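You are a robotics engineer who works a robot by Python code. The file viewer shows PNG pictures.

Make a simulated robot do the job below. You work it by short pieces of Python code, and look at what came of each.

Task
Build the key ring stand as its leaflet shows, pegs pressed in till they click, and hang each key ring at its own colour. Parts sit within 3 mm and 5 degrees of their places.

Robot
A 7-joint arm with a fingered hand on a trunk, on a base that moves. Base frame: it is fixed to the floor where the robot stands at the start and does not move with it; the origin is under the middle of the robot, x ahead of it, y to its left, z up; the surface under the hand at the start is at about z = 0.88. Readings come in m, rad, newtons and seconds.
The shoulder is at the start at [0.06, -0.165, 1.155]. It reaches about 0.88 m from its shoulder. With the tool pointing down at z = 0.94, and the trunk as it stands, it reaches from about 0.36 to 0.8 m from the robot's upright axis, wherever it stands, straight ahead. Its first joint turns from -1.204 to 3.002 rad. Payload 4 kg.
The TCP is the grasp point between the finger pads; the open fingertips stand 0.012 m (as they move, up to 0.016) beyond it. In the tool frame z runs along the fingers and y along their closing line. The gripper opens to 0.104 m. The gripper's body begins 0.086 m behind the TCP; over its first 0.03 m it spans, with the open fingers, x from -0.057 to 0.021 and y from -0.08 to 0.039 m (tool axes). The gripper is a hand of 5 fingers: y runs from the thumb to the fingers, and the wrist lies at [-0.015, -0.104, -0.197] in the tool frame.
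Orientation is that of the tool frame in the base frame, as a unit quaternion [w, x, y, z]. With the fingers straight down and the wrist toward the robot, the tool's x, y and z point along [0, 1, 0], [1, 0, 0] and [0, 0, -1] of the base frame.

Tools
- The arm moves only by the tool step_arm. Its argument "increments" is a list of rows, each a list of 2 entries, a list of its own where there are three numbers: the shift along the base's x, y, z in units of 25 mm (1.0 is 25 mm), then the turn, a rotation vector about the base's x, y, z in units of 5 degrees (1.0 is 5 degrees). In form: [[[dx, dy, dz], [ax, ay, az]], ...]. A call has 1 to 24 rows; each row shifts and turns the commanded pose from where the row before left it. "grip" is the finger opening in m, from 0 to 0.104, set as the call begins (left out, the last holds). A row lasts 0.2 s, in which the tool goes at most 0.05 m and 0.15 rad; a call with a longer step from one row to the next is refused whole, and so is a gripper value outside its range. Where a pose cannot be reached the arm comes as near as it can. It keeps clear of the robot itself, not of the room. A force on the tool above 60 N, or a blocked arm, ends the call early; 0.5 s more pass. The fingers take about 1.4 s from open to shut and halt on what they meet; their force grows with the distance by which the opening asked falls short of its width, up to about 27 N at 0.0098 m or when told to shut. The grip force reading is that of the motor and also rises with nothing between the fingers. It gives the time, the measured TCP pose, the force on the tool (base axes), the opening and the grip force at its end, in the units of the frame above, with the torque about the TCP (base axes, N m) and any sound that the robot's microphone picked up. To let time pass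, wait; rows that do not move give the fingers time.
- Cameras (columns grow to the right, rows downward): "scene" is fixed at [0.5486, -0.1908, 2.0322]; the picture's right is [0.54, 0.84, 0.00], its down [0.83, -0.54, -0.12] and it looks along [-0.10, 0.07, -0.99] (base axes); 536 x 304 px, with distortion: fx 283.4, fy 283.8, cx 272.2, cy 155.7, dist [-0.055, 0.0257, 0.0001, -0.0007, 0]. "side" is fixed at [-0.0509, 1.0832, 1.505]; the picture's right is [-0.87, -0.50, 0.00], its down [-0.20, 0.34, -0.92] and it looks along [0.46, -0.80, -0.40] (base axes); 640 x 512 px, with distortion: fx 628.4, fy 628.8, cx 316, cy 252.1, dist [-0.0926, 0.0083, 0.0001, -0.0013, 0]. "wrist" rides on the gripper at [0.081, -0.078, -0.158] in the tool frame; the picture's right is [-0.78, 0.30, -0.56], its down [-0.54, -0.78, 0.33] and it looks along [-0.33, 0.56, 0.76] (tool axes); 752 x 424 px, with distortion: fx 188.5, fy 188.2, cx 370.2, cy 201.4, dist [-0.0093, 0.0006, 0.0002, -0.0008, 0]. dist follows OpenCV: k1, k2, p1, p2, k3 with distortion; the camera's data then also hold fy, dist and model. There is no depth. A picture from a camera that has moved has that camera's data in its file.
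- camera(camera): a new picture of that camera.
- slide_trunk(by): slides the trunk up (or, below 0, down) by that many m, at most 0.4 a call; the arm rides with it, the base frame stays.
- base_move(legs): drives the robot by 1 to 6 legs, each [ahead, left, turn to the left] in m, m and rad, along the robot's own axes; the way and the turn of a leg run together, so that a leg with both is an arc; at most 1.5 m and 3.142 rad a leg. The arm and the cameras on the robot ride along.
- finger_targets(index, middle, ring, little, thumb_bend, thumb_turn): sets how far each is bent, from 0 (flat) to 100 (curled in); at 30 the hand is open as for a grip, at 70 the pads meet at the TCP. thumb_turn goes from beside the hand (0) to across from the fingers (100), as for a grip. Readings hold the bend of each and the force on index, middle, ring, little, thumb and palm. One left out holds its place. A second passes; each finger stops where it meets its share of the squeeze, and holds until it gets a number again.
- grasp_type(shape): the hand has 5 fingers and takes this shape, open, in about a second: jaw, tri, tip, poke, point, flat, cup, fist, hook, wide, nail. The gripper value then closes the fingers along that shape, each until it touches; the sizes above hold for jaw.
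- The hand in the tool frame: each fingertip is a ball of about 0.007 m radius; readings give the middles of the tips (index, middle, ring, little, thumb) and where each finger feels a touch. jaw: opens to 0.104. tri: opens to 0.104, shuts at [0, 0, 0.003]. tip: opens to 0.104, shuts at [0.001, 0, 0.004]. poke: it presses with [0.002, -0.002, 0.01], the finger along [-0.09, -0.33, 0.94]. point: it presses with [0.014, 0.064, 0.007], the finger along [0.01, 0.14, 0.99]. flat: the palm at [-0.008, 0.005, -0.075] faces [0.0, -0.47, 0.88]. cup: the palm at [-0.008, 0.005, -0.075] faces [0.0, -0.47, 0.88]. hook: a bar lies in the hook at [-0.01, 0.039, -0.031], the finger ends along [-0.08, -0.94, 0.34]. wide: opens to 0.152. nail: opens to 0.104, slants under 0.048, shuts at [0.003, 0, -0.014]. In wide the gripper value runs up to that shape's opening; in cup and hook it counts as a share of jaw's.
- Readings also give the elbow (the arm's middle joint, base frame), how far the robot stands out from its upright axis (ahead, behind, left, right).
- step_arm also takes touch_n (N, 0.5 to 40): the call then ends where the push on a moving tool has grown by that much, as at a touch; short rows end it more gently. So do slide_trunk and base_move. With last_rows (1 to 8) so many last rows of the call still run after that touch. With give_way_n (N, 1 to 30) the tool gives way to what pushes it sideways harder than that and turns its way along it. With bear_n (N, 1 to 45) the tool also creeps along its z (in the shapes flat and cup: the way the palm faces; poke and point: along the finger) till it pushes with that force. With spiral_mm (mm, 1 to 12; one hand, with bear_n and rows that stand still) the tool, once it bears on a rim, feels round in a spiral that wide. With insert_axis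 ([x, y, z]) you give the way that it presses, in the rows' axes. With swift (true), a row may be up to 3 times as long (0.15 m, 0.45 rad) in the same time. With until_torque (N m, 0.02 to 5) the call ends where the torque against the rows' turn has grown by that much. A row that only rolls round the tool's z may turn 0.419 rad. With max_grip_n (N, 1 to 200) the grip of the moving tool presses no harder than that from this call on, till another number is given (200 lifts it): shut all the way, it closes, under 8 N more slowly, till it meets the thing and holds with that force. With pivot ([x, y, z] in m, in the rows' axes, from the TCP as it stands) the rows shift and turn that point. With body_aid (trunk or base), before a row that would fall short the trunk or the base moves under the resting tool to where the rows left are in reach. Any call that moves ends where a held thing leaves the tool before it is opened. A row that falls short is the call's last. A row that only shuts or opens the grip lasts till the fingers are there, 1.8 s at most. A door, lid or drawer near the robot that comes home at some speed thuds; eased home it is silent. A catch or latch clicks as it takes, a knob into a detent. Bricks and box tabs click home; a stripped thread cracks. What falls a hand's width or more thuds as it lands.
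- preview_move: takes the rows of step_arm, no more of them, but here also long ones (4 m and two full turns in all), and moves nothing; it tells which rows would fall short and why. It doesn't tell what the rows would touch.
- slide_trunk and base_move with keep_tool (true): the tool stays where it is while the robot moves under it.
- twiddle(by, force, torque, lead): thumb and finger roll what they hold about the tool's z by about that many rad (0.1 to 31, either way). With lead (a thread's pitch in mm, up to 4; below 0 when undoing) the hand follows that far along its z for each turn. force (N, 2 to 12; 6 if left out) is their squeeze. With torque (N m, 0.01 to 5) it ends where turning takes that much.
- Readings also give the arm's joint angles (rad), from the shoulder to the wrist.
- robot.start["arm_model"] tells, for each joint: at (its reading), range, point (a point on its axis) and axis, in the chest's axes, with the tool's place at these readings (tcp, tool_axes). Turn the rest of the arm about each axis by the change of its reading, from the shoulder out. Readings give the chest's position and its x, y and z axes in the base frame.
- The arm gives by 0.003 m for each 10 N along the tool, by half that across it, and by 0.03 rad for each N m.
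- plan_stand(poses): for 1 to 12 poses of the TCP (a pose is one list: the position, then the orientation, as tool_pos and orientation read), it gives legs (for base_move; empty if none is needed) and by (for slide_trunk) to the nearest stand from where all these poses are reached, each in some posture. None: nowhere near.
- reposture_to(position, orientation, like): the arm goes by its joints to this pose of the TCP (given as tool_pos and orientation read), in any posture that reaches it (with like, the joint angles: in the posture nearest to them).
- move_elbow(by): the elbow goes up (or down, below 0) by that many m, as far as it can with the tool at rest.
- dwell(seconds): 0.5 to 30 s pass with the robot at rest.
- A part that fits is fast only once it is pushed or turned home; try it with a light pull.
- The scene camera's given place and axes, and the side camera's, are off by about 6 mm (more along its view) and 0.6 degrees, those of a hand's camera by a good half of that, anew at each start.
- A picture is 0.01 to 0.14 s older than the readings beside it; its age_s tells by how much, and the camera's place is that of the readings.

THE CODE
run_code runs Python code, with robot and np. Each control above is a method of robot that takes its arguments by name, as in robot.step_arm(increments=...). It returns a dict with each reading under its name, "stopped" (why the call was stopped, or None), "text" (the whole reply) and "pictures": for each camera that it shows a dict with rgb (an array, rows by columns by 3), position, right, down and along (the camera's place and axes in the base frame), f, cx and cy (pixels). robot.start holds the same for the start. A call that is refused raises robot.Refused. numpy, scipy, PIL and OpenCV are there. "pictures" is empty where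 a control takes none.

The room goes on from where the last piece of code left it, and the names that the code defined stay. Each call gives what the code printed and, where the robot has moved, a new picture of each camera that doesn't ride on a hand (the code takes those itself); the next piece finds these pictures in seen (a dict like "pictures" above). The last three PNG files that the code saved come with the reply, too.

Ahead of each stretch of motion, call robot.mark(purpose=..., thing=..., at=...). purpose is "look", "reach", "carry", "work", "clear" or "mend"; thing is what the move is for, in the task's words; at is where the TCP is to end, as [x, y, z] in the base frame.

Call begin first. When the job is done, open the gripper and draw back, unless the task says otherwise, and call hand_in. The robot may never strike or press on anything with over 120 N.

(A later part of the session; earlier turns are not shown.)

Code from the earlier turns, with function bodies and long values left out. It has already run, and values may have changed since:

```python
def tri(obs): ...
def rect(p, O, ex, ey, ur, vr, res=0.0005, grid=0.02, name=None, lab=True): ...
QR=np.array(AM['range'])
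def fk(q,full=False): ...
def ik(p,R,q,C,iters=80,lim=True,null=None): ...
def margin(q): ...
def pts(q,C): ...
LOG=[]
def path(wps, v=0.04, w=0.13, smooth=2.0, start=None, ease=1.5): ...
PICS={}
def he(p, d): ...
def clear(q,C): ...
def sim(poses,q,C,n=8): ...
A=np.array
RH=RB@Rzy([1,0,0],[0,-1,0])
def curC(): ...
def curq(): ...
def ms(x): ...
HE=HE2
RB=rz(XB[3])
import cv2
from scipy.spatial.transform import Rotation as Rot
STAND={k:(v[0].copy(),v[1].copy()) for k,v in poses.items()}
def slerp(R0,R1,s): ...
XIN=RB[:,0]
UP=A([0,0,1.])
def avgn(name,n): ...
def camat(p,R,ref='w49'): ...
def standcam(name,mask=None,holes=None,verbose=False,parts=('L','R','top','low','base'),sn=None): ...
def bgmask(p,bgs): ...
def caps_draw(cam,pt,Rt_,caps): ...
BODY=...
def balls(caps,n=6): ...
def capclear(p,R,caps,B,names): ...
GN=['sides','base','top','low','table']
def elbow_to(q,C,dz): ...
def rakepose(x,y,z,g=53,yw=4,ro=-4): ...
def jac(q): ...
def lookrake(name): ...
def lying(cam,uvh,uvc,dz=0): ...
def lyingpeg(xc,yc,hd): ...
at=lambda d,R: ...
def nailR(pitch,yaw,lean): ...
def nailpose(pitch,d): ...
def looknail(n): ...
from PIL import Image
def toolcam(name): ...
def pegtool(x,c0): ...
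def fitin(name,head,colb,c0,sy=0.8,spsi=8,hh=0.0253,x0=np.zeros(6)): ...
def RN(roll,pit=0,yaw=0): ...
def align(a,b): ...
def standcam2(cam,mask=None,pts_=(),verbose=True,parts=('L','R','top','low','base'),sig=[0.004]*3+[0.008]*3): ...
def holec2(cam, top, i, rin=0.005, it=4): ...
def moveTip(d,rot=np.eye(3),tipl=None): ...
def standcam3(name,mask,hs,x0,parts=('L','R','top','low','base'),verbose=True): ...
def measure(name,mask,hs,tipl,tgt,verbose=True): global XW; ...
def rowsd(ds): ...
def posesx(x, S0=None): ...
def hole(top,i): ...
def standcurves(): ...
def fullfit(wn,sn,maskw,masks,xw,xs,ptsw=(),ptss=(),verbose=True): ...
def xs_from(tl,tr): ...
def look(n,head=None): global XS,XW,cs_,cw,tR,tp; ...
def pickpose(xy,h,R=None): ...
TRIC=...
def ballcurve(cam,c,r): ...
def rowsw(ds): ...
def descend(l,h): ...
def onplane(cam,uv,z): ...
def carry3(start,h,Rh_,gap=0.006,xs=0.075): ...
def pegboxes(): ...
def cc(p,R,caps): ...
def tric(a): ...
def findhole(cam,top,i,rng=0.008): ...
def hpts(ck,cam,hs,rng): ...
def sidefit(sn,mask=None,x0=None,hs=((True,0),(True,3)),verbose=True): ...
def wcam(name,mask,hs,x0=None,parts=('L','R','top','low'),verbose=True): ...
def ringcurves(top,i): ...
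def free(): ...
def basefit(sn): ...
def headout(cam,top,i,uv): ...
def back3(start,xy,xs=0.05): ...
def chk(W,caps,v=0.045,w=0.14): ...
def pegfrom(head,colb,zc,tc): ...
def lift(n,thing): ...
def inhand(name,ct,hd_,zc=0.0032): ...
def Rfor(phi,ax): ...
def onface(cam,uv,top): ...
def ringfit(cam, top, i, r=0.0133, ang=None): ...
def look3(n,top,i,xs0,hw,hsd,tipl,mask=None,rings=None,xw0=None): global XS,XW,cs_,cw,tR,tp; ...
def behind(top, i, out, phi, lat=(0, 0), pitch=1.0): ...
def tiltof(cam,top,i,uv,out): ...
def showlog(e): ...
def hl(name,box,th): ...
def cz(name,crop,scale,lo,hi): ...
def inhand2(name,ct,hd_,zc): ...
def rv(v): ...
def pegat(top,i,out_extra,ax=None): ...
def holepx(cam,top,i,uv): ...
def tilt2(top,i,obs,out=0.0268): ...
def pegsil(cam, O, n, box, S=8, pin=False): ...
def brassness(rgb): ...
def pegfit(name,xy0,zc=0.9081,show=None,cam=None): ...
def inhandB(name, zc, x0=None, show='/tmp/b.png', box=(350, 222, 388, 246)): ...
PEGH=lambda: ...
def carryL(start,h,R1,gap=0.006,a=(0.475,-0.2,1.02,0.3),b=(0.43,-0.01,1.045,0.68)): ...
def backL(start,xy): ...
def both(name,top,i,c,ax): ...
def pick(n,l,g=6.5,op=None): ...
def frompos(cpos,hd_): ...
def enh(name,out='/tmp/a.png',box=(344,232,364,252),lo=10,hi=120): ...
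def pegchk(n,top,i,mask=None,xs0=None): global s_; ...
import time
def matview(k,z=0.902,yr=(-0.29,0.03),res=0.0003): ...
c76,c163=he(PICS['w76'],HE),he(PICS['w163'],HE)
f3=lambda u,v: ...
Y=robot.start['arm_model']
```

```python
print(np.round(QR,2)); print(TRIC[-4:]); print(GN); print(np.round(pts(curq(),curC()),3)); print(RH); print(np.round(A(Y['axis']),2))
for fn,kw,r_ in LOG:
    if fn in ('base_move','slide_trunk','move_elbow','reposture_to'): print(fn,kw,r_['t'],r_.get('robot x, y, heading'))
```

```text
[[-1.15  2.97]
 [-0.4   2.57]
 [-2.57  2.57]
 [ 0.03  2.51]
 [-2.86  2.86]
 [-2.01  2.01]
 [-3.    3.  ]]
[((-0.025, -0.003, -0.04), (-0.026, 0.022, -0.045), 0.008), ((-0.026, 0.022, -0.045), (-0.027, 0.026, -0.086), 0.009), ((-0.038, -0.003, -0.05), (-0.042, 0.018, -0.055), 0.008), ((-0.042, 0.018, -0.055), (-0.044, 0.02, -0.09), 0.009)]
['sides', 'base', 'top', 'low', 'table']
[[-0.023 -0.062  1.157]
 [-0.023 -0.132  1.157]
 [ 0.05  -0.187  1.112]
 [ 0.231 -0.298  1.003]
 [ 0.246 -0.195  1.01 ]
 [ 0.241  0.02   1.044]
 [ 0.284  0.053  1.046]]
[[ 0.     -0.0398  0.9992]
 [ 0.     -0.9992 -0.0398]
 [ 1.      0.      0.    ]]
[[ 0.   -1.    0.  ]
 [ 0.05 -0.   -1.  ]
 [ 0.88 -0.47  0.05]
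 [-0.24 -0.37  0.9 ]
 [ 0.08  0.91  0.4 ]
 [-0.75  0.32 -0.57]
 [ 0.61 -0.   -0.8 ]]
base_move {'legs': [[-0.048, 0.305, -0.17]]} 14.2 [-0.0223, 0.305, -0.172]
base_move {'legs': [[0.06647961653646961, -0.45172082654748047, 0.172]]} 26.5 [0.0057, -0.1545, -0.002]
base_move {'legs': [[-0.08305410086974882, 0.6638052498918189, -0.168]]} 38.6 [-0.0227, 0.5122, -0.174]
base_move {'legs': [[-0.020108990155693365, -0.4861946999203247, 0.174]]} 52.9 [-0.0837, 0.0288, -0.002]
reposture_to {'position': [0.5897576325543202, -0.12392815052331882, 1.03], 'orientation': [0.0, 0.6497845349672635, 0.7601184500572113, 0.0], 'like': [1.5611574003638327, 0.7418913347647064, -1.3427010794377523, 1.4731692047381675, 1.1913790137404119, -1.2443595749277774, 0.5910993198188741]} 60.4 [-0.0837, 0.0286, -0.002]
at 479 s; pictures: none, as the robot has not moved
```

```python
ya=np.radians(2.2); MX=A([np.cos(ya),np.sin(ya),0]); MY=A([-np.sin(ya),np.cos(ya),0])
ORD=['red','green','black','cream','blue','orange','grey','purple']
MID={nm:A([0.4985,-0.1484,0.899])+(4-k)*0.03555*MY for k,nm in enumerate(ORD)}   # middle of the overall length
SG={nm:(1 if k%2==0 else -1) for k,nm in enumerate(ORD)}                          # ring -> tip along +MX or -MX
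RC={nm:MID[nm]-SG[nm]*MX*0.0455 for nm in ORD}
PEG=dict(blue=(True,0),red=(True,1),grey=(True,2),black=(True,3),green=(False,0),cream=(False,1),purple=(False,2),orange=(False,3))
def Rxz(x,z): x=A(x)/np.linalg.norm(x); z=A(z)-x*(x@A(z)); z=z/np.linalg.norm(z); return np.c_[x,np.cross(z,x),z]
def kposes(nm,mode,s=0.032):
    sg=1 if mode=='a' else -1; ad=SG[nm]*MX
    Rp=Rxz(-sg*ad,-UP); pp=RC[nm]+ad*s+UP*0.005
    Rh=Rxz(sg*UP,XIN); ph=hole(*PEG[nm])-XIN*0.02-UP*(0.006+s)
    return (pp,Rp),(ph,Rh)
STAND.update(posesx(xs_from(0,0)))
def Cfor(bx,by,hd_=0.0,dz=0.0): return A([bx+0.003,by,1.1575+dz]),Rot.from_euler('z',hd_).as_matrix()
print(curC())
rng=np.random.default_rng(0)
seeds=[curq(),A([0.46,1.29,-0.32,1.58,0.95,-1.12,0.59])]+[A([rng.uniform(0,1.6),rng.uniform(0.2,1.4),rng.uniform(-1.6,0),rng.uniform(1,2.2),rng.uniform(-2,2),rng.uniform(-1.6,-0.4),rng.uniform(-2.5,2.5)]) for _ in range(10)]
def bestq(p,R,C):
    out=[]
    for s0 in seeds:
        q,e=ik(p,R,s0,C,40)
        if e<5e-4: out.append((min(margin(q),0.4)+min(min(clear(q,C)),0.04)*5,margin(q),min(clear(q,C)),q))
    return max(out,key=lambda o:o[0])[1:] if out else None
for by in (0.029,0.17,0.3):
  for dz in (0,0.15):
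    C=Cfor(-0.084,by,0,dz); print('--- base y',by,'trunk',dz)
    for mode in 'ab':
        for nm in ('blue','grey','red','green','purple'):
            o=[bestq(*pz,C) for pz in kposes(nm,mode)]
            print(mode,nm.ljust(6),' | '.join('none' if x is None else 'm%.2f c%.3f %s'%(x[0],x[1],np.round(x[2],1)) for x in o))
```

```text
(array([-0.0803,  0.0312,  1.1569]), array([[ 1.    ,  0.    ,  0.0023],
       [ 0.    ,  1.    , -0.0017],
       [-0.0023,  0.0017,  1.    ]]))
--- base y 0.029 trunk 0
a blue   m0.66 c0.120 [ 1.5  0.9 -1.7  1.3  2.2 -1.2 -1.3] | none
a grey   m0.60 c0.120 [ 1.5  0.9 -1.7  1.2  2.3 -1.3 -1.5] | m0.03 c0.048 [ 0.9 -0.4 -1.1  1.3 -1.1 -1.9  2.7]
a red    m0.84 c0.110 [ 1.5  0.6 -1.6  1.4  2.  -1.1 -1. ] | none
a green  none | none
a purple m0.15 c0.027 [ 0.8 -0.3  0.4  1.4 -1.1 -1.8  0.9] | m0.03 c0.031 [ 0.5 -0.4 -1.1  1.4 -1.3 -1.9  2.8]
b blue   m0.04 c0.042 [ 0.7 -0.4  0.1  1.5 -1.1 -2.   1. ] | m0.47 c0.062 [ 1.2  0.1 -1.4  1.7 -0.2 -1.  -0.2]
b grey   m0.09 c0.036 [ 0.7 -0.2  0.2  1.6 -1.1 -1.9  0.9] | m0.54 c0.062 [ 1.2  0.4 -1.4  2.  -0.1 -1.  -0.2]
b red    none | m0.61 c0.062 [ 1.2  0.2 -1.4  1.9 -0.2 -1.  -0.2]
b green  m0.75 c0.120 [ 1.5  0.6 -1.6  1.3  2.1 -1.1 -1.1] | m0.47 c0.010 [ 1.   0.1 -1.5  1.8 -0.5 -1.1 -0.2]
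b purple m0.55 c0.120 [ 1.5  0.8 -1.7  0.9  2.3 -1.4 -1.6] | m0.46 c0.010 [ 0.9  0.3 -1.4  2.1 -0.5 -1.  -0.2]
--- base y 0.029 trunk 0.15
a blue   m0.54 c0.120 [ 1.3  0.7 -1.8  1.1  2.3 -1.  -1.6] | none
a grey   m0.46 c0.120 [ 1.3  0.8 -1.8  1.   2.4 -1.1 -1.7] | none
a red    m0.75 c0.110 [ 1.3  0.5 -1.8  1.2  2.1 -0.9 -1.2] | none
a green  m0.05 c-0.018 [ 1.   0.2 -1.2  1.1  0.5 -2.   2.3] | none
a purple m0.30 c0.120 [ 0.6 -0.1  0.2  1.2 -0.8 -1.7  1.3] | m0.01 c0.032 [ 0.6 -0.3 -1.3  0.9 -1.  -1.9 -3. ]
b blue   m0.13 c0.069 [ 0.5 -0.1 -0.1  1.4 -0.7 -1.9  1.5] | m0.47 c0.062 [ 1.   0.1 -1.5  1.6 -0.6 -0.8 -0. ]
b grey   m0.24 c0.120 [ 0.5 -0.2  0.2  1.4 -0.9 -1.7  1.3] | m0.71 c0.062 [ 0.9  0.3 -1.5  1.8 -0.6 -0.8 -0. ]
b red    m0.01 c-0.010 [ 0.6 -0.4 -0.2  1.2 -0.9 -1.9  1.7] | m0.61 c0.062 [ 0.9  0.2 -1.5  1.7 -0.6 -0.8 -0. ]
b green  m0.65 c0.120 [ 1.3  0.5 -1.8  1.1  2.2 -0.9 -1.4] | m0.46 c0.010 [ 0.7  0.1 -1.5  1.5 -0.9 -0.8  0.1]
b purple m0.40 c0.120 [ 1.3  0.7 -1.8  0.7  2.5 -1.3 -1.9] | m0.73 c0.010 [ 0.7  0.3 -1.5  1.7 -0.9 -0.8  0.1]
--- base y 0.17 trunk 0
a blue   m0.56 c0.120 [ 1.5  1.  -1.7  1.   2.3 -1.4 -1.6] | m0.09 c0.033 [ 0.8 -0.3 -1.   1.5 -1.1 -1.9  2.6]
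a grey   m0.43 c0.120 [ 1.5  0.9 -1.7  0.8  2.3 -1.6 -1.8] | m0.26 c0.038 [ 0.6 -0.1 -0.8  1.8 -1.2 -1.7  2.5]
a red    m0.67 c0.110 [ 1.5  0.9 -1.7  1.4  2.2 -1.2 -1.3] | m0.15 c0.035 [ 0.6 -0.3 -0.8  1.6 -1.3 -1.7  2.5]
a green  m0.07 c-0.040 [ 0.8 -0.3  0.2  1.5 -1.1 -1.9  1. ] | m0.14 c0.030 [ 0.5 -0.3 -1.1  1.5 -1.3 -1.9  2.7]
a purple m0.35 c0.024 [ 0.9 -0.1  0.6  1.3 -1.1 -1.6  0.8] | m0.26 c0.032 [ 0.4 -0.  -1.   1.8 -1.3 -1.7  2.6]
b blue   m0.19 c0.024 [ 0.8 -0.2  0.4  1.6 -1.1 -1.8  0.8] | m0.47 c0.062 [ 1.2  0.5 -1.4  2.  -0.1 -0.9 -0.2]
b grey   m0.28 c0.021 [ 0.8 -0.1  0.5  1.5 -1.  -1.7  0.8] | m0.33 c0.062 [ 1.6  0.8 -1.8  2.2 -0.3 -0.8  0.2]
b red    m0.03 c-0.013 [ 0.7 -0.4  0.1  1.6 -1.1 -2.   1. ] | m0.39 c0.062 [ 1.6  0.6 -1.8  2.1 -0.2 -0.9  0.3]
b green  m0.61 c0.120 [ 1.5  0.8 -1.7  1.2  2.3 -1.3 -1.4] | m0.38 c0.010 [ 1.4  0.5 -1.9  2.1 -0.5 -1.1  0.3]
b purple none | m0.25 c0.010 [ 1.3  0.8 -1.8  2.3 -0.6 -0.9  0.3]
--- base y 0.17 trunk 0.15
a blue   m0.44 c0.120 [ 0.9  0.7 -0.7  0.8  1.6 -1.6 -1.8] | m0.07 c0.049 [ 0.5 -0.3 -0.9  1.2 -1.4 -1.7  2.9]
a grey   m0.26 c0.120 [ 1.1  0.7 -1.2  0.3  2.  -1.6 -2.1] | m0.19 c0.048 [ 0.3 -0.2 -0.7  1.6 -1.5 -1.4  2.8]
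a red    m0.55 c0.110 [ 1.3  0.8 -1.8  1.2  2.3 -1.  -1.6] | m0.14 c0.048 [ 0.4 -0.3 -0.8  1.4 -1.5 -1.5  2.9]
a green  m0.15 c-0.019 [ 1.   0.5 -1.3  1.3  0.6 -1.9  2.2] | none
a purple m0.50 c0.120 [ 1.1  0.8 -1.3  1.1  0.7 -1.5  1.9] | none
b blue   m0.34 c0.068 [ 0.5 -0.1  0.2  1.4 -0.8 -1.7  1.2] | m0.65 c0.062 [ 0.9  0.5 -1.4  1.9 -0.6 -0.8  0. ]
b grey   m0.41 c0.120 [ 0.6  0.1  0.3  1.3 -0.7 -1.6  1.1] | m0.52 c0.062 [ 0.9  0.7 -1.4  2.  -0.7 -0.6  0.1]
b red    m0.12 c-0.010 [ 0.5 -0.1 -0.1  1.4 -0.7 -1.9  1.5] | m0.57 c0.062 [ 0.9  0.6 -1.4  1.9 -0.6 -0.7  0.1]
b green  m0.48 c0.120 [ 1.3  0.7 -1.8  0.9  2.4 -1.1 -1.7] | m0.70 c0.010 [ 0.7  0.5 -1.5  1.8 -1.  -0.8  0.2]
b purple none | m0.58 c0.010 [ 0.3  0.6 -1.1  1.9 -1.1 -0.4  0.1]
--- base y 0.3 trunk 0
a blue   m0.23 c0.120 [ 1.5  0.8 -1.7  0.3  2.3 -1.8 -2.1] | m0.33 c0.034 [ 0.6 -0.1 -0.8  1.8 -1.2 -1.7  2.4]
a grey   none | m0.38 c0.048 [ 0.5  0.2 -0.7  2.  -1.  -1.6  2.4]
a red    m0.58 c0.110 [ 1.5  1.  -1.7  1.1  2.3 -1.4 -1.6] | m0.35 c0.042 [ 0.6  0.  -0.7  2.  -1.1 -1.7  2.4]
a green  m0.24 c-0.041 [ 0.8 -0.2  0.4  1.4 -1.1 -1.8  0.8] | m0.33 c0.031 [ 0.2 -0.1 -0.8  1.9 -1.4 -1.6  2.6]
a purple m0.49 c0.120 [ 1.3  1.  -1.4  1.   0.8 -1.5  1.6] | m0.41 c0.032 [ 0.2  0.2 -0.7  2.1 -1.2 -1.5  2.6]
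b blue   m0.37 c0.017 [ 0.9 -0.   0.6  1.4 -1.  -1.6  0.7] | m0.33 c0.062 [ 1.6  0.9 -1.8  2.2 -0.3 -0.7  0.2]
b grey   m0.38 c0.120 [ 1.3  1.1 -1.3  1.3  0.8 -1.6  1.7] | m0.32 c0.062 [ 1.5  1.2 -1.7  2.2 -0.4 -0.4  0.3]
b red    m0.17 c-0.016 [ 0.7 -0.2  0.4  1.6 -1.1 -1.8  0.8] | m0.31 c0.062 [ 1.6  1.1 -1.7  2.2 -0.3 -0.6  0.3]
b green  m0.50 c0.120 [ 1.5  0.9 -1.7  0.8  2.3 -1.5 -1.7] | m0.24 c0.010 [ 0.9  0.9 -1.3  2.3 -0.5 -0.7 -0. ]
b purple none | m0.23 c0.010 [ 1.1  1.2 -1.7  2.3 -0.9 -0.6  0.5]
--- base y 0.3 trunk 0.15
a blue   none | m0.22 c0.049 [ 0.2 -0.2 -0.6  1.6 -1.5 -1.3  2.8]
a grey   none | m0.29 c0.038 [ 0.1 -0.1 -0.4  1.8 -1.4 -1.2  2.7]
a red    m0.46 c0.110 [ 0.8  0.7 -0.7  0.9  1.6 -1.6 -1.7] | m0.26 c0.044 [ 0.2 -0.1 -0.5  1.7 -1.4 -1.2  2.7]
a green  m0.34 c-0.021 [ 1.   0.7 -1.3  1.3  0.7 -1.7  2.1] | none
a purple m0.65 c0.120 [ 0.8  0.6 -0.2  0.7 -0.1 -1.4  1.3] | m0.02 c0.032 [ 0.6  0.5 -1.4  1.7 -0.9 -1.9 -3. ]
b blue   m0.51 c0.072 [ 1.   0.9 -1.3  1.2  0.7 -1.5  2. ] | m0.51 c0.062 [ 0.8  0.8 -1.3  2.  -0.7 -0.5  0.2]
b grey   m0.49 c0.120 [ 0.6  0.6 -0.1  1.  -0.1 -1.5  1.3] | m0.51 c0.062 [ 0.6  1.1 -1.1  2.  -1.  -0.3  0.5]
b red    m0.32 c-0.010 [ 0.5 -0.1  0.2  1.4 -0.8 -1.7  1.2] | m0.50 c0.062 [ 0.8  1.  -1.2  2.  -0.8 -0.4  0.3]
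b green  m0.40 c0.120 [ 1.   0.6 -0.7  0.4  1.5 -1.6 -1.9] | m0.57 c0.010 [ 0.2  0.7 -0.9  1.9 -1.1 -0.3  0.2]
b purple none | m0.56 c0.010 [ 0.7  1.1 -1.6  2.  -1.5 -0.7  0.9]
at 479 s; pictures: none, as the robot has not moved
```

```python
KPROF=A([(0.0105,0.0033),(0.0145,0.0063),(0.03,0.0067),(0.05,0.0074),(0.065,0.0079),(0.078,0.008),(0.086,0.007),(0.093,0.005),(0.099,0.002)])
KZ=0.0055; KYo=-0.0022   # spindle axis in the tool frame (camera's version)
def KEYC(sg,s):  # capsules of the held key ring, ring toward sg*x
    P_=lambda d:(sg*(s-d),KYo,KZ); out=[(P_(d),P_(d),r_) for d,r_ in KPROF]+[(P_(d),P_(d),float(np.interp(d,*KPROF.T))) for d in np.arange(0.02,0.09,0.005)]
    for a in np.radians(np.arange(0,360,20)): q_=(sg*s+0.0105*np.cos(a),KYo+0.0105*np.sin(a),KZ); out.append((q_,q_,0.0007))
    return out
def hangpose(nm,sg,s,out,dz,gam=0.,psi=0.,dy=0.):
    # ring centre `out` before the face and dz above the peg; gam>0 swings the tip inward
    R=Rot.from_rotvec(UP*np.radians(psi)).as_matrix()@Rot.from_rotvec(-RB[:,1]*np.radians(gam)).as_matrix()@Rxz(sg*UP,XIN)
    rc=hole(*PEG[nm])-XIN*out+UP*dz+RB[:,1]*dy
    return rc-R@A([sg*s,KYo,KZ]),R
def shift(caps,d): return [(tuple(A(a)+d),tuple(A(b)+d),r_) for a,b,r_ in caps]
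def HAND(a): return BODY+shift(tric(a),A([0,-0.0022,0.0007]))
for nm in ('blue','black'):
  for psi in (0,12):
    print(nm,psi)
    for lab,(out,dz,gam) in dict(high=(0.044,0.032,7),mid=(0.042,0.015,7),mouth=(0.037,0.002,3),on=(0.019,0.0,-6),down=(0.019,-0.007,-6)).items():
        pz=hangpose(nm,1,0.030,out,dz,gam,psi); a=cc(*pz,HAND(0.0135 if lab!='down' else 0.0175)); b=cc(*pz,KEYC(1,0.03))
        print('  ',lab.ljust(6),{k:a[k] for k in ('sides','top','low','pegs')},{k:b[k] for k in ('sides','top','low','pegs')})
```

```text
blue 0
   high   {'sides': 23.5, 'top': 32.5, 'low': 39.6, 'pegs': 6.0} {'sides': 26.6, 'top': 30.5, 'low': 19.9, 'pegs': 1.9}
   mid    {'sides': 21.7, 'top': 31.6, 'low': 27.5, 'pegs': 5.9} {'sides': 23.0, 'top': 31.2, 'low': 12.8, 'pegs': 2.2}
   mouth  {'sides': 19.2, 'top': 29.4, 'low': 22.6, 'pegs': 11.2} {'sides': 20.4, 'top': 29.7, 'low': 8.0, 'pegs': 3.7}
   on     {'sides': 9.5, 'top': 15.3, 'low': 20.0, 'pegs': 11.8} {'sides': 17.5, 'top': 14.2, 'low': 13.2, 'pegs': 3.1}
   down   {'sides': 6.3, 'top': 17.9, 'low': 15.8, 'pegs': 13.7} {'sides': 17.5, 'top': 15.2, 'low': 13.1, 'pegs': -1.3}
blue 12
   high   {'sides': 26.0, 'top': 29.8, 'low': 36.2, 'pegs': 3.5} {'sides': 25.1, 'top': 30.7, 'low': 19.8, 'pegs': 2.0}
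   mid    {'sides': 24.2, 'top': 29.0, 'low': 23.6, 'pegs': 3.6} {'sides': 21.0, 'top': 31.3, 'low': 12.6, 'pegs': 2.2}
   mouth  {'sides': 21.8, 'top': 26.7, 'low': 20.0, 'pegs': 10.3} {'sides': 19.5, 'top': 29.7, 'low': 7.9, 'pegs': 3.7}
   on     {'sides': 12.1, 'top': 12.5, 'low': 16.9, 'pegs': 12.0} {'sides': 18.4, 'top': 14.2, 'low': 13.4, 'pegs': 3.1}
   down   {'sides': 9.8, 'top': 14.8, 'low': 13.4, 'pegs': 13.0} {'sides': 18.4, 'top': 15.2, 'low': 13.3, 'pegs': -1.4}
black 0
   high   {'sides': 21.9, 'top': 32.5, 'low': 39.6, 'pegs': 6.0} {'sides': 26.3, 'top': 30.5, 'low': 19.9, 'pegs': 1.9}
   mid    {'sides': 18.0, 'top': 31.6, 'low': 27.5, 'pegs': 5.9} {'sides': 22.7, 'top': 31.2, 'low': 12.8, 'pegs': 2.2}
   mouth  {'sides': 13.6, 'top': 29.4, 'low': 22.6, 'pegs': 11.2} {'sides': 20.1, 'top': 29.7, 'low': 8.0, 'pegs': 3.7}
   on     {'sides': 8.6, 'top': 15.3, 'low': 20.0, 'pegs': 11.8} {'sides': 17.2, 'top': 14.2, 'low': 13.2, 'pegs': 3.1}
   down   {'sides': 5.3, 'top': 17.9, 'low': 15.8, 'pegs': 13.7} {'sides': 17.2, 'top': 15.2, 'low': 13.1, 'pegs': -1.3}
black 12
   high   {'sides': 20.2, 'top': 29.8, 'low': 36.2, 'pegs': 3.5} {'sides': 28.0, 'top': 30.7, 'low': 19.8, 'pegs': 2.0}
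   mid    {'sides': 12.9, 'top': 29.0, 'low': 23.6, 'pegs': 3.6} {'sides': 24.7, 'top': 31.3, 'low': 12.6, 'pegs': 2.2}
   mouth  {'sides': 7.0, 'top': 26.7, 'low': 20.0, 'pegs': 10.3} {'sides': 20.9, 'top': 29.7, 'low': 7.9, 'pegs': 3.7}
   on     {'sides': 6.8, 'top': 12.5, 'low': 16.9, 'pegs': 12.0} {'sides': 17.0, 'top': 14.2, 'low': 13.4, 'pegs': 3.1}
   down   {'sides': 1.9, 'top': 14.8, 'low': 13.4, 'pegs': 15.9} {'sides': 17.0, 'top': 15.2, 'low': 13.3, 'pegs': -1.4}
at 479 s; pictures: none, as the robot has not moved
```

```python
def kpick(nm,s,h=0.0):
    sg=1 if PEG[nm][0] else -1; R=Rxz(-MX,-UP); ax_=RC[nm]+SG[nm]*MX*s
    return ax_+UP*h-R@A([0,KYo,KZ]),R
RDm=Rxz(MY,-UP)
def carryA(nm,start,s,psi,pitch=12):
    p0,R0=start; e,Re=hangpose(nm,1,s,0.050,0.034,7,psi); Rm=Rot.from_rotvec(-MY*np.radians(pitch)).as_matrix()@RDm
    ym=0.45*p0[1]+0.55*e[1]-0.06
    return [(p0+A([0,0.002,0.035]),slerp(R0,Rm,0.03),0.6),(A([0.46,min(ym,0.02)*0.6+0.4*p0[1],1.06]),Rm),(A([0.44,e[1]-0.05,e[2]+0.008]),slerp(Rm,Re,0.82)),(e,Re,0.6)]
def carryB(nm,start,s,psi=0):
    p0,R0=start; e,Re=hangpose(nm,-1,s,0.042,0.001,0,psi)
    return [(p0+A([0,0.002,0.035]),slerp(R0,Re,0.02),0.6),(A([0.44,0.55*p0[1]+0.02,1.02]),slerp(R0,Re,0.55)),(A([0.385,0.5*(0.06+e[1]-0.03),1.01]),slerp(R0,Re,0.95)),(e-XIN*0.02-A([0,0.004,0]),Re,0.6),(e,Re,0.5)]
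def simfull(P,q,C):
    qs,we,mm,m6,cl=sim(P,q,C,n=2); dq=np.abs(np.diff(A(qs),axis=0)).max()
    return qs[-1],'err %.4f marg %.2f min|q6| %.2f maxdq %.2f cl %s end %s'%(we,mm,m6,dq,np.round(cl,3),np.round(qs[-1],2))
qP=A([1.5,0.9,-1.7,1.2,2.2,-1.2,-1.3])
for bx,by,dz in [(-0.084,0.18,0),(-0.05,0.2,0),(-0.02,0.22,0),(-0.02,0.26,0),(-0.05,0.2,0.06)]:
    C=Cfor(bx,by,0,dz); print('---',bx,by,dz)
    for nm,psi in (('blue',12),('red',8),('grey',4),('black',0)):
        st=kpick(nm,0.034); q,e=ik(*st,qP,C,60)
        W=carryA(nm,st,0.034,psi)+[hangpose(nm,1,0.034,0.019,-0.007,-3,psi)]; P=[st]+path(W,0.05,0.145,start=st)
        print(nm.ljust(5),len(P),'pick %.4f'%e,np.round(q,1),simfull(P,q,C)[1])
```

```text
--- -0.084 0.18 0
blue  32 pick 0.0000 [ 1.5  1.  -1.7  1.   2.3 -1.5 -1.6] err 0.0511 marg 0.00 min|q6| 0.83 maxdq 0.41 cl [0.021 0.065 0.122] end [ 0.95 -0.03 -1.19  1.73 -0.74 -1.96  2.68]
red   32 pick 0.0001 [ 1.5  0.9 -1.7  1.3  2.2 -1.2 -1.3] err 0.0625 marg 0.00 min|q6| 0.78 maxdq 0.47 cl [0.019 0.063 0.123] end [ 0.9   0.05 -1.14  1.81 -0.79 -1.99  2.63]
grey  32 pick 0.0000 [ 1.5  0.9 -1.7  0.7  2.3 -1.6 -1.8] err 0.0471 marg 0.00 min|q6| 0.86 maxdq 0.39 cl [0.021 0.06  0.125] end [ 0.86  0.12 -1.08  1.89 -0.83 -2.    2.58]
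black 33 pick 0.0000 [ 1.5  0.9 -1.7  1.2  2.2 -1.3 -1.5] err 0.0469 marg 0.00 min|q6| 0.82 maxdq 0.35 cl [0.028 0.056 0.127] end [ 0.82  0.2  -1.02  1.95 -0.86 -2.    2.55]
--- -0.05 0.2 0
blue  32 pick 0.0000 [ 1.5  1.1 -1.7  1.1  2.3 -1.4 -1.6] err 0.0677 marg 0.00 min|q6| 0.87 maxdq 0.49 cl [-0.007  0.065  0.087] end [ 0.82 -0.01 -1.14  1.88 -0.88 -1.97  2.55]
red   32 pick 0.0000 [ 1.5  1.  -1.7  1.5  2.2 -1.2 -1.3] err 0.0758 marg 0.00 min|q6| 0.82 maxdq 0.45 cl [-0.005  0.063  0.087] end [ 0.8   0.07 -1.1   1.96 -0.91 -2.    2.52]
grey  32 pick 0.0000 [ 1.5  1.  -1.7  0.9  2.3 -1.6 -1.8] err 0.0565 marg 0.00 min|q6| 0.90 maxdq 0.36 cl [0.001 0.06  0.089] end [ 0.76  0.14 -1.04  2.03 -0.93 -2.    2.48]
black 33 pick 0.0001 [ 1.5  1.1 -1.7  1.3  2.2 -1.3 -1.5] err 0.0495 marg 0.00 min|q6| 0.85 maxdq 0.36 cl [0.006 0.056 0.095] end [ 0.72  0.22 -0.97  2.09 -0.94 -2.01  2.46]
--- -0.02 0.22 0
blue  32 pick 0.0000 [ 1.5  1.2 -1.7  1.2  2.3 -1.4 -1.6] err 0.0823 marg 0.00 min|q6| 0.89 maxdq 0.64 cl [-0.027  0.053  0.057] end [ 0.73  0.01 -1.12  2.01 -0.98 -1.97  2.45]
red   32 pick 0.0001 [ 1.5  1.1 -1.7  1.6  2.2 -1.2 -1.3] err 0.0841 marg 0.00 min|q6| 0.85 maxdq 0.63 cl [-0.022  0.063  0.06 ] end [ 0.71  0.09 -1.07  2.09 -1.   -2.    2.43]
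grey  32 pick 0.0000 [ 1.5  1.1 -1.7  0.9  2.3 -1.6 -1.8] err 0.1072 marg 0.00 min|q6| 0.91 maxdq 0.44 cl [-0.019  0.06   0.07 ] end [ 0.68  0.17 -1.01  2.16 -1.01 -2.01  2.4 ]
black 33 pick 0.0000 [ 1.5  1.2 -1.7  1.4  2.2 -1.3 -1.5] err 0.1057 marg 0.00 min|q6| 0.88 maxdq 0.41 cl [-0.014  0.056  0.081] end [ 0.64  0.25 -0.94  2.22 -1.01 -2.01  2.39]
--- -0.02 0.26 0
blue  32 pick 0.0000 [ 1.5  1.2 -1.7  1.1  2.3 -1.5 -1.7] err 0.0979 marg 0.00 min|q6| 0.91 maxdq 0.41 cl [-0.027  0.053  0.062] end [ 0.74  0.13 -1.1   2.12 -0.91 -1.98  2.47]
red   32 pick 0.0000 [ 1.5  1.1 -1.7  1.5  2.2 -1.3 -1.4] err 0.1012 marg 0.00 min|q6| 0.87 maxdq 0.42 cl [-0.02   0.063  0.068] end [ 0.72  0.22 -1.06  2.19 -0.92 -2.01  2.45]
grey  32 pick 0.0000 [ 1.5  1.1 -1.7  0.7  2.3 -1.7 -2. ] err 0.1105 marg 0.00 min|q6| 0.81 maxdq 0.51 cl [-0.008  0.06   0.08 ] end [ 0.68  0.3  -0.99  2.24 -0.92 -2.01  2.44]
black 33 pick 0.0000 [ 1.5  1.2 -1.7  1.3  2.2 -1.4 -1.6] err 0.1071 marg 0.00 min|q6| 0.90 maxdq 0.40 cl [0.002 0.056 0.089] end [ 0.64  0.39 -0.91  2.29 -0.9  -2.01  2.44]
--- -0.05 0.2 0.06
blue  32 pick 0.0000 [ 1.4  1.  -1.7  1.1  2.3 -1.4 -1.7] err 0.0174 marg 0.00 min|q6| 0.72 maxdq 0.33 cl [0.038 0.065 0.089] end [ 0.79  0.05 -1.26  1.83 -0.85 -1.97  2.73]
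red   32 pick 0.0000 [ 1.4  1.  -1.7  1.4  2.2 -1.1 -1.4] err 0.0200 marg 0.00 min|q6| 0.68 maxdq 0.30 cl [0.038 0.063 0.09 ] end [ 0.75  0.13 -1.2   1.91 -0.89 -1.98  2.69]
grey  32 pick 0.0000 [ 1.4  1.  -1.7  0.8  2.3 -1.5 -1.9] err 0.0281 marg 0.00 min|q6| 0.73 maxdq 0.33 cl [0.043 0.06  0.092] end [ 0.7   0.21 -1.14  1.97 -0.92 -1.99  2.67]
black 33 pick 0.0001 [ 1.4  1.  -1.7  1.3  2.2 -1.2 -1.5] err 0.0268 marg 0.00 min|q6| 0.71 maxdq 0.30 cl [0.052 0.056 0.095] end [ 0.66  0.29 -1.08  2.03 -0.93 -2.    2.65]
at 479 s; pictures: none, as the robot has not moved
```

```python
def carryA(nm,start,s,psi,pitch=28):
    p0,R0=start; e,Re=hangpose(nm,1,s,0.050,0.034,7,psi); Rm=Rot.from_rotvec(-MY*np.radians(pitch)).as_matrix()@RDm
    return [(p0+A([0,0.002,0.035]),slerp(R0,Rm,0.03),0.6),(A([0.455,0.6*p0[1]+0.4*e[1]-0.03,1.045]),Rm),(A([0.44,e[1]-0.05,e[2]+0.008]),slerp(Rm,Re,0.8)),(e,Re,0.6)]
def cyc(C,psis,pitch,s=0.034,verbose=False):
    q,e=ik(*kpick('blue',s),qP,C,60); worst=[]
    for nm,psi in zip(('blue','red','grey','black'),psis):
        st=kpick(nm,s); q,e=ik(*st,q if nm=='blue' else qback,C,60)
        W=carryA(nm,st,s,psi,pitch)+[hangpose(nm,1,s,0.019,-0.007,-3,psi)]; P=[st]+path(W,0.07,0.2,start=st)
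        qs,we,mm,m6,cl=sim(P,q,C,n=1); qback=q
        worst.append((max(we,e),min(mm,margin(q)),q[3],m6,min(cl)))
        if verbose: print(nm.ljust(5),'err %.4f marg %.2f m6 %.2f'%(max(we,e),mm,m6),np.round(cl,3),np.round(q,2),np.round(qs[-1],2))
    w=A(worst); return w[:,0].max(),w[:,1].min(),w[:,2].min(),w[:,3].min(),w[:,4].min()
t0=time.time(); out=[]
for sx in (-0.12,-0.09,-0.06):
  for sy in (-0.13,-0.08,-0.03,0.02):
    for hd_ in (0.0,0.4):
      for dz in (0,0.06):
        Rz=Rot.from_euler('z',hd_).as_matrix(); b=A([sx,sy,0])-Rz@A([0.06,-0.165,0])
        o=cyc(Cfor(b[0],b[1],hd_,dz),(8,6,5,3),28); out.append((round(o[1],2),sx,sy,hd_,dz,np.round(o,3)))
for o in sorted(out,key=lambda o:(o[5][0]>0.001,-o[0]))[:14]: print(o)
print(time.time()-t0)
```

```text
(np.float64(0.0), -0.12, -0.13, 0.0, 0, array([0.118, 0.   , 0.226, 0.327, 0.007]))
(np.float64(0.0), -0.12, -0.13, 0.0, 0.06, array([0.146, 0.   , 0.281, 0.206, 0.   ]))
(np.float64(0.0), -0.12, -0.13, 0.4, 0, array([0.02 , 0.   , 0.215, 0.522, 0.059]))
(np.float64(0.0), -0.12, -0.13, 0.4, 0.06, array([0.039, 0.   , 0.285, 0.362, 0.059]))
(np.float64(0.0), -0.12, -0.08, 0.0, 0, array([ 1.68 ,  0.   ,  0.435,  0.214, -0.05 ]))
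(np.float64(0.0), -0.12, -0.08, 0.0, 0.06, array([0.026, 0.   , 0.254, 0.211, 0.057]))
(np.float64(0.0), -0.12, -0.08, 0.4, 0, array([1.643, 0.   , 0.435, 0.079, 0.039]))
(np.float64(0.0), -0.12, -0.08, 0.4, 0.06, array([0.026, 0.   , 0.248, 0.393, 0.059]))
(np.float64(0.0), -0.12, -0.03, 0.0, 0, array([ 1.578,  0.   ,  0.035,  0.426, -0.042]))
(np.float64(0.0), -0.12, -0.03, 0.0, 0.06, array([ 1.537,  0.   ,  0.035,  0.086, -0.046]))
(np.float64(0.0), -0.12, -0.03, 0.4, 0, array([1.539, 0.   , 0.035, 0.006, 0.049]))
(np.float64(0.0), -0.12, -0.03, 0.4, 0.06, array([1.309, 0.   , 0.035, 0.018, 0.056]))
(np.float64(0.0), -0.12, 0.02, 0.0, 0, array([ 1.63 ,  0.   ,  0.035,  0.162, -0.041]))
(np.float64(0.0), -0.12, 0.02, 0.0, 0.06, array([ 1.469,  0.   ,  0.035,  0.16 , -0.05 ]))
46.19063854217529
at 479 s; pictures: none, as the robot has not moved
```

```python
def Csh(sx,sy,hd_,dz):
    Rz=Rot.from_euler('z',hd_).as_matrix(); b=A([sx,sy,0])-Rz@A([0.06,-0.165,0]); return Cfor(b[0],b[1],hd_,dz)
def trace(P,q,C,step=2):
    for k,(p,R) in enumerate(P):
        q,e=ik(p,R,q,C,25)
        if k%step==0 or k==len(P)-1:
            ps=pts(q,C); print(k,np.round(p,3),np.round(q,2),'e%.3f'%e,'el',np.round(ps[3],2),'wr',np.round(ps[5],2),np.round(clear(q,C),3))
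    return q
C=Csh(-0.09,-0.08,0.4,0.03); s=0.034; nm='blue'
st=kpick(nm,s); q,e=ik(*st,qP,C,60)
W=carryA(nm,st,s,8,28)+[hangpose(nm,1,s,0.019,-0.007,-3,8)]; P=[st]+path(W,0.05,0.145,start=st)
_=trace(P,q,C)
```

```text
0 [ 0.487 -0.147  0.904] [ 1.43  1.04 -1.65  0.77  2.33 -1.37 -1.62] e0.000 el [ 0.19 -0.27  1.16] wr [ 0.51 -0.25  1.1 ] [0.121 0.249 0.364]
2 [ 0.486 -0.143  0.931] [ 1.48  1.1  -1.65  0.87  2.31 -1.33 -1.52] e0.000 el [ 0.18 -0.28  1.17] wr [ 0.5  -0.25  1.13] [0.146 0.248 0.364]
4 [ 0.482 -0.122  0.957] [ 1.53  1.26 -1.65  1.19  2.26 -1.06 -1.22] e0.000 el [ 0.15 -0.32  1.18] wr [ 0.45 -0.24  1.15] [0.168 0.238 0.357]
6 [ 0.476 -0.097  0.976] [ 1.58  1.38 -1.69  1.48  2.06 -0.75 -0.8 ] e0.000 el [ 0.12 -0.35  1.19] wr [ 0.4  -0.21  1.15] [0.181 0.222 0.344]
8 [ 0.47  -0.072  0.996] [ 1.66  1.44 -1.76  1.73  1.54 -0.55 -0.09] e0.000 el [ 0.1  -0.36  1.19] wr [ 0.36 -0.18  1.16] [0.192 0.198 0.33 ]
10 [ 0.464 -0.047  1.015] [ 1.67  1.43 -1.76  1.93  0.86 -0.65  0.76] e0.000 el [ 0.1  -0.36  1.19] wr [ 0.32 -0.13  1.16] [0.201 0.171 0.304]
12 [ 0.458 -0.022  1.034] [ 1.64  1.35 -1.72  2.06  0.51 -0.98  1.29] e0.000 el [ 0.12 -0.34  1.19] wr [ 0.28 -0.07  1.17] [0.211 0.152 0.274]
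14 [0.454 0.012 1.053] [ 1.6   1.22 -1.69  2.12  0.34 -1.25  1.64] e0.000 el [ 0.16 -0.31  1.19] wr [ 0.26 -0.01  1.16] [0.215 0.136 0.249]
16 [0.451 0.056 1.071] [ 1.54  1.1  -1.66  2.13  0.16 -1.43  1.98] e0.000 el [ 0.18 -0.28  1.18] wr [0.24 0.03 1.15] [0.203 0.127 0.233]
18 [0.448 0.101 1.089] [ 1.47  0.93 -1.62  2.1   0.01 -1.63  2.26] e0.000 el [ 0.21 -0.23  1.17] wr [0.23 0.08 1.14] [0.191 0.125 0.227]
20 [0.445 0.146 1.107] [ 1.41  0.74 -1.58  2.   -0.11 -1.83  2.49] e0.000 el [ 0.23 -0.17  1.15] wr [0.22 0.15 1.12] [0.18  0.131 0.23 ]
22 [0.442 0.191 1.125] [ 1.37  0.53 -1.54  1.83 -0.23 -1.99  2.68] e0.000 el [ 0.24 -0.1   1.13] wr [0.22 0.21 1.12] [0.166 0.136 0.239]
24 [0.445 0.229 1.136] [ 1.26  0.33 -1.4   1.61 -0.43 -2.01  2.77] e0.008 el [ 0.23 -0.04  1.09] wr [0.23 0.28 1.11] [0.134 0.131 0.237]
26 [0.463 0.253 1.133] [ 1.23  0.19 -1.34  1.38 -0.51 -2.    2.93] e0.000 el [0.22 0.   1.08] wr [0.25 0.32 1.1 ] [0.129 0.109 0.244]
28 [0.485 0.271 1.118] [ 1.15  0.04 -1.17  1.13 -0.65 -1.89  3.  ] e0.002 el [0.2  0.05 1.06] wr [0.28 0.35 1.09] [0.125 0.083 0.248]
30 [0.504 0.272 1.09 ] [ 1.14  0.02 -1.12  1.04 -0.58 -1.84  2.99] e0.000 el [0.19 0.05 1.06] wr [0.3  0.36 1.09] [0.127 0.063 0.252]
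at 479 s; pictures: none, as the robot has not moved
```

```python
def quat(R): x,y,z,w=Rot.from_matrix(R).as_quat(); return [float(w),float(x),float(y),float(z)]
def pl(pz): return [float(x) for x in pz[0]]+quat(pz[1])
ps_=[pl(kpick(n_,0.034)) for n_ in ('blue','red','grey','black')]+[pl(hangpose(n_,1,0.034,0.019,-0.007,-3,5)) for n_ in ('blue','red','grey','black')]
r=robot.plan_stand(poses=ps_); print(r['text'])
def swivels(p,R,C,q,n=9,st=0.12):
    # walk the null space both ways
    out=[]
    for sgn in (1,-1):
        qq=q.copy(); prev=None
        for k in range(n*3):
            tp_,tR_,ps,ax=fk(qq,True); J=np.vstack([np.cross(ax,tp_-ps).T,0.3*ax.T]); v=np.linalg.svd(J)[2][-1]
            v=v*sgn*np.sign(v[2]) if prev is None else v*np.sign(v@prev); prev=v
            qq,e=ik(p,R,qq+v*st,C,10,lim=False)
            if k%3==2: out.append((sgn*(k+1),qq.copy()))
    return [o[1] for o in sorted(out+[(0,q)],key=lambda o:o[0])]
C=Csh(-0.06,-0.03,0.3,0.03)
for lab,pz,q0_ in (('pick',kpick('blue',0.034),qP),('hang',hangpose('blue',1,0.034,0.019,-0.007,-3,5),A([0.8,0.1,-1.0,1.5,-0.9,-1.8,2.6]))):
    q,e=ik(*pz,q0_,C,80); print(lab,e)
    for qq in swivels(*pz,C,q,6): print('  ',np.round(qq,2),'m%.2f'%margin(qq),'el',np.round(pts(qq,C)[3],2),np.round(clear(qq,C),3))
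```

```text
legs: [[0.0, 0.0, 0.524]]
by: 0.0
pick 1.898306476527539e-06
   [ 1.94  0.73 -3.18  0.88  3.54 -1.28 -2.16] m-0.68 el [ 0.24 -0.17  1.26] [0.121 0.249 0.347]
   [ 1.93  0.82 -2.96  0.88  3.29 -1.25 -2.05] m-0.43 el [ 0.23 -0.2   1.25] [0.121 0.249 0.352]
   [ 1.89  0.91 -2.72  0.88  3.06 -1.25 -1.95] m-0.20 el [ 0.22 -0.22  1.24] [0.121 0.249 0.356]
   [ 1.81  0.98 -2.47  0.88  2.85 -1.26 -1.86] m0.02 el [ 0.21 -0.23  1.22] [0.121 0.249 0.359]
   [ 1.7   1.04 -2.21  0.88  2.65 -1.29 -1.78] m0.21 el [ 0.2  -0.25  1.2 ] [0.121 0.249 0.361]
   [ 1.58  1.07 -1.93  0.88  2.48 -1.34 -1.71] m0.39 el [ 0.2  -0.25  1.18] [0.121 0.249 0.362]
   [ 1.43  1.09 -1.66  0.88  2.31 -1.39 -1.66] m0.55 el [ 0.19 -0.26  1.16] [0.121 0.249 0.362]
   [ 1.29  1.09 -1.38  0.88  2.16 -1.44 -1.61] m0.56 el [ 0.19 -0.26  1.14] [0.121 0.249 0.361]
   [ 1.15  1.06 -1.1   0.88  2.   -1.51 -1.57] m0.50 el [ 0.19 -0.25  1.12] [0.121 0.249 0.358]
   [ 1.02  1.02 -0.82  0.88  1.83 -1.59 -1.55] m0.42 el [ 0.19 -0.25  1.1 ] [0.121 0.249 0.354]
   [ 0.92  0.95 -0.55  0.88  1.65 -1.67 -1.53] m0.33 el [ 0.19 -0.24  1.08] [0.121 0.249 0.348]
   [ 0.86  0.87 -0.29  0.88  1.44 -1.77 -1.53] m0.23 el [ 0.19 -0.22  1.06] [0.121 0.249 0.341]
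   [ 0.84  0.77 -0.05  0.88  1.22 -1.88 -1.56] m0.13 el [ 0.2  -0.2   1.04] [0.114 0.249 0.333]
hang 6.590067015041165e-07
   [ 1.65  0.05 -2.01  1.32  0.47 -2.04  3.59] m-0.59 el [0.26 0.07 1.21] [0.133 0.061 0.256]
   [ 1.53  0.09 -1.83  1.32  0.23 -2.09  3.44] m-0.44 el [0.27 0.06 1.17] [0.132 0.061 0.255]
   [ 1.4   0.11 -1.65  1.32 -0.01 -2.1   3.29] m-0.29 el [0.27 0.05 1.13] [0.131 0.061 0.252]
   [ 1.28  0.11 -1.46  1.32 -0.25 -2.09  3.14] m-0.14 el [0.26 0.05 1.09] [0.127 0.061 0.245]
   [ 1.15  0.09 -1.28  1.32 -0.48 -2.04  3.  ] m-0.03 el [0.24 0.05 1.06] [0.1   0.061 0.236]
   [ 1.03  0.04 -1.09  1.32 -0.71 -1.96  2.87] m0.05 el [0.22 0.06 1.02] [0.084 0.061 0.223]
   [ 0.91 -0.04 -0.9   1.32 -0.93 -1.85  2.76] m0.16 el [0.19 0.08 0.99] [0.087 0.061 0.207]
   [ 0.8  -0.14 -0.71  1.32 -1.14 -1.71  2.68] m0.26 el [0.16 0.1  0.97] [0.084 0.061 0.189]
   [ 0.71 -0.27 -0.51  1.32 -1.35 -1.56  2.63] m0.13 el [0.13 0.13 0.95] [0.1   0.061 0.17 ]
   [ 0.64 -0.41 -0.33  1.32 -1.55 -1.4   2.61] m-0.01 el [0.09 0.17 0.95] [0.112 0.061 0.152]
   [ 0.61 -0.56 -0.13  1.32 -1.76 -1.23  2.62] m-0.16 el [0.06 0.2  0.96] [0.125 0.061 0.135]
   [ 0.6  -0.71  0.06  1.32 -1.97 -1.08  2.67] m-0.31 el [0.03 0.23 0.99] [0.133 0.061 0.123]
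   [ 0.63 -0.84  0.26  1.32 -2.19 -0.96  2.75] m-0.44 el [0.01 0.25 1.01] [0.132 0.061 0.114]
at 479 s; pictures: scene, side
```

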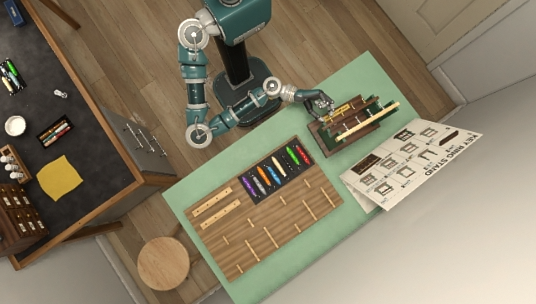

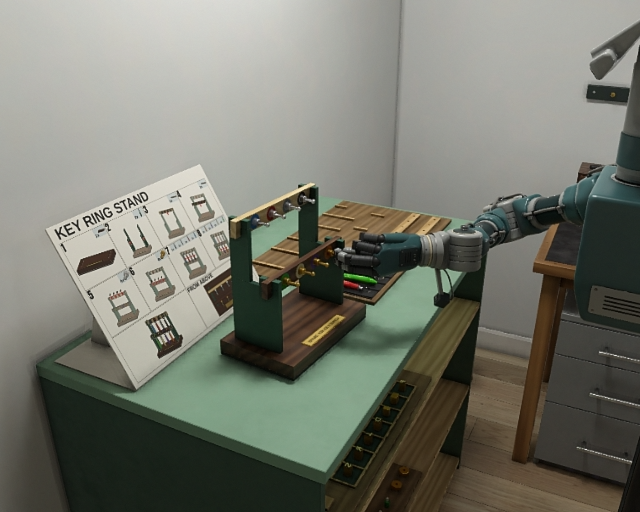

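```python
def trk(P,q,C):
    mm=9;we=0;m6=9;cl=np.full(3,9.)
    for p,R in P:
        q,e=ik(p,R,q,C,8); we=max(we,e); mm=min(mm,margin(q)); m6=min(m6,abs(q[5])); cl=np.minimum(cl,clear(q,C))
        if e>0.01: break
    return q,we,mm,m6,cl
def atq3(pz,C,q3):
    q,e=ik(*pz,qP,C,60)
    if e>1e-3: return None
    for _ in range(40):
        if abs(q[2]-q3)<0.02: break
        tp_,tR_,ps,ax=fk(q,True); J=np.vstack([np.cross(ax,tp_-ps).T,0.3*ax.T]); v=np.linalg.svd(J)[2][-1]
        q,e=ik(*pz,q+v*np.clip((q3-q[2])/v[2],-0.25,0.25),C,6,lim=False)
    return q
PATHS={}
def pathA(nm,psi,pitch,s=0.034):
    if (nm,psi,pitch) not in PATHS:
        st=kpick(nm,s); PATHS[nm,psi,pitch]=[st]+path(carryA(nm,st,s,psi,pitch)+[hangpose(nm,1,s,0.019,-0.007,-3,psi)],0.07,0.2,start=st)
    return PATHS[nm,psi,pitch]
t0=time.time(); out=[]
for sx,sy in [(-0.09,-0.08),(-0.06,-0.08),(-0.06,-0.03),(-0.03,-0.03),(-0.03,0.02),(0,0.05)]:
    for hd_ in (0.15,0.45):
      for dz in (0,0.07):
        C=Csh(sx,sy,hd_,dz)
        for q3 in (-0.6,0.0):
            q=atq3(kpick('blue',0.034),C,q3)
            if q is None: continue
            qe,we,mm,m6,cl=trk(pathA('blue',8,20),q,C); out.append((we>0.001,-round(mm,2),sx,sy,hd_,dz,q3,round(m6,2),np.round(cl,3),np.round(q,1),np.round(qe,2)))
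for o in sorted(out,key=lambda o:o[:2])[:14]: print(*o)
print(time.time()-t0)
```

```text
False -0.23 -0.06 -0.03 0.45 0.07 -0.6 0.47 [0.096 0.063 0.148] [ 0.8  1.1 -0.6  0.8  1.8 -1.5 -1.6] [ 0.75  0.01 -0.64  1.32 -1.11 -1.67  2.76]
False -0.22 -0.06 -0.03 0.45 0 -0.6 0.64 [0.05  0.063 0.182] [ 0.9  1.2 -0.6  0.9  1.8 -1.6 -1.5] [ 0.88  0.05 -0.7   1.4  -1.   -1.77  2.64]
False -0.21 -0.09 -0.08 0.45 0 -0.6 0.94 [0.078 0.063 0.201] [ 1.   1.  -0.6  0.8  1.7 -1.7 -1.5] [ 1.03 -0.05 -0.74  1.07 -0.94 -1.72  2.78]
False -0.19 -0.06 -0.03 0.15 0 -0.6 1.11 [0.05  0.063 0.147] [ 1.   0.8 -0.6  0.9  1.6 -1.7 -1.5] [ 0.82 -0.22 -0.83  1.4  -1.07 -1.72  2.6 ]
False -0.15 -0.06 -0.08 0.45 0 -0.6 0.84 [0.052 0.063 0.195] [ 0.9  1.1 -0.6  1.   1.8 -1.6 -1.4] [ 1.   -0.03 -0.8   1.19 -0.93 -1.81  2.75]
False -0.15 -0.06 -0.08 0.45 0 0.0 1.46 [0.075 0.063 0.132] [ 0.7  0.9 -0.   1.   1.3 -1.8 -1.4] [ 0.84 -0.26 -0.4   1.19 -1.36 -1.54  2.63]
False -0.14 -0.06 -0.08 0.45 0.07 -0.6 0.67 [0.097 0.063 0.157] [ 0.8  1.1 -0.6  1.   1.8 -1.5 -1.5] [ 0.85 -0.09 -0.7   1.11 -1.09 -1.7   2.85]
False -0.14 -0.03 -0.03 0.15 0 -0.6 1.03 [0.027 0.063 0.146] [ 0.9  0.9 -0.6  1.1  1.7 -1.7 -1.4] [ 0.83 -0.18 -0.92  1.5  -1.04 -1.83  2.59]
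False -0.14 -0.03 -0.03 0.45 0 0.0 1.33 [0.034 0.063 0.142] [ 0.6  1.  -0.   1.1  1.5 -1.8 -1.4] [ 0.77 -0.05 -0.58  1.49 -1.18 -1.71  2.53]
False -0.13 -0.06 -0.03 0.45 0 0.0 1.41 [0.089 0.063 0.121] [ 0.8  0.9 -0.   0.9  1.3 -1.9 -1.5] [ 0.74 -0.2  -0.34  1.4  -1.36 -1.48  2.52]
False -0.13 -0.03 -0.03 0.15 0.07 -0.6 0.89 [0.092 0.063 0.077] [ 0.8  0.9 -0.6  1.   1.7 -1.6 -1.5] [ 0.58 -0.27 -0.76  1.43 -1.3  -1.6   2.67]
False -0.13 -0.03 -0.03 0.45 0.07 0.0 1.19 [0.115 0.063 0.056] [ 0.5  1.  -0.   1.   1.5 -1.7 -1.5] [ 0.55 -0.27 -0.31  1.42 -1.5  -1.41  2.63]
False -0.13 -0.03 0.02 0.15 0.07 -0.6 0.76 [0.095 0.063 0.066] [ 0.9  0.9 -0.6  0.9  1.7 -1.7 -1.6] [ 0.49 -0.19 -0.7   1.6  -1.29 -1.53  2.59]
False -0.1 -0.09 -0.08 0.45 0.07 -0.6 0.78 [0.12  0.063 0.164] [ 0.9  0.9 -0.6  0.7  1.7 -1.6 -1.6] [ 0.9  -0.12 -0.63  0.99 -1.11 -1.61  2.89]
6.469872236251831
at 479 s; pictures: none, as the robot has not moved
```

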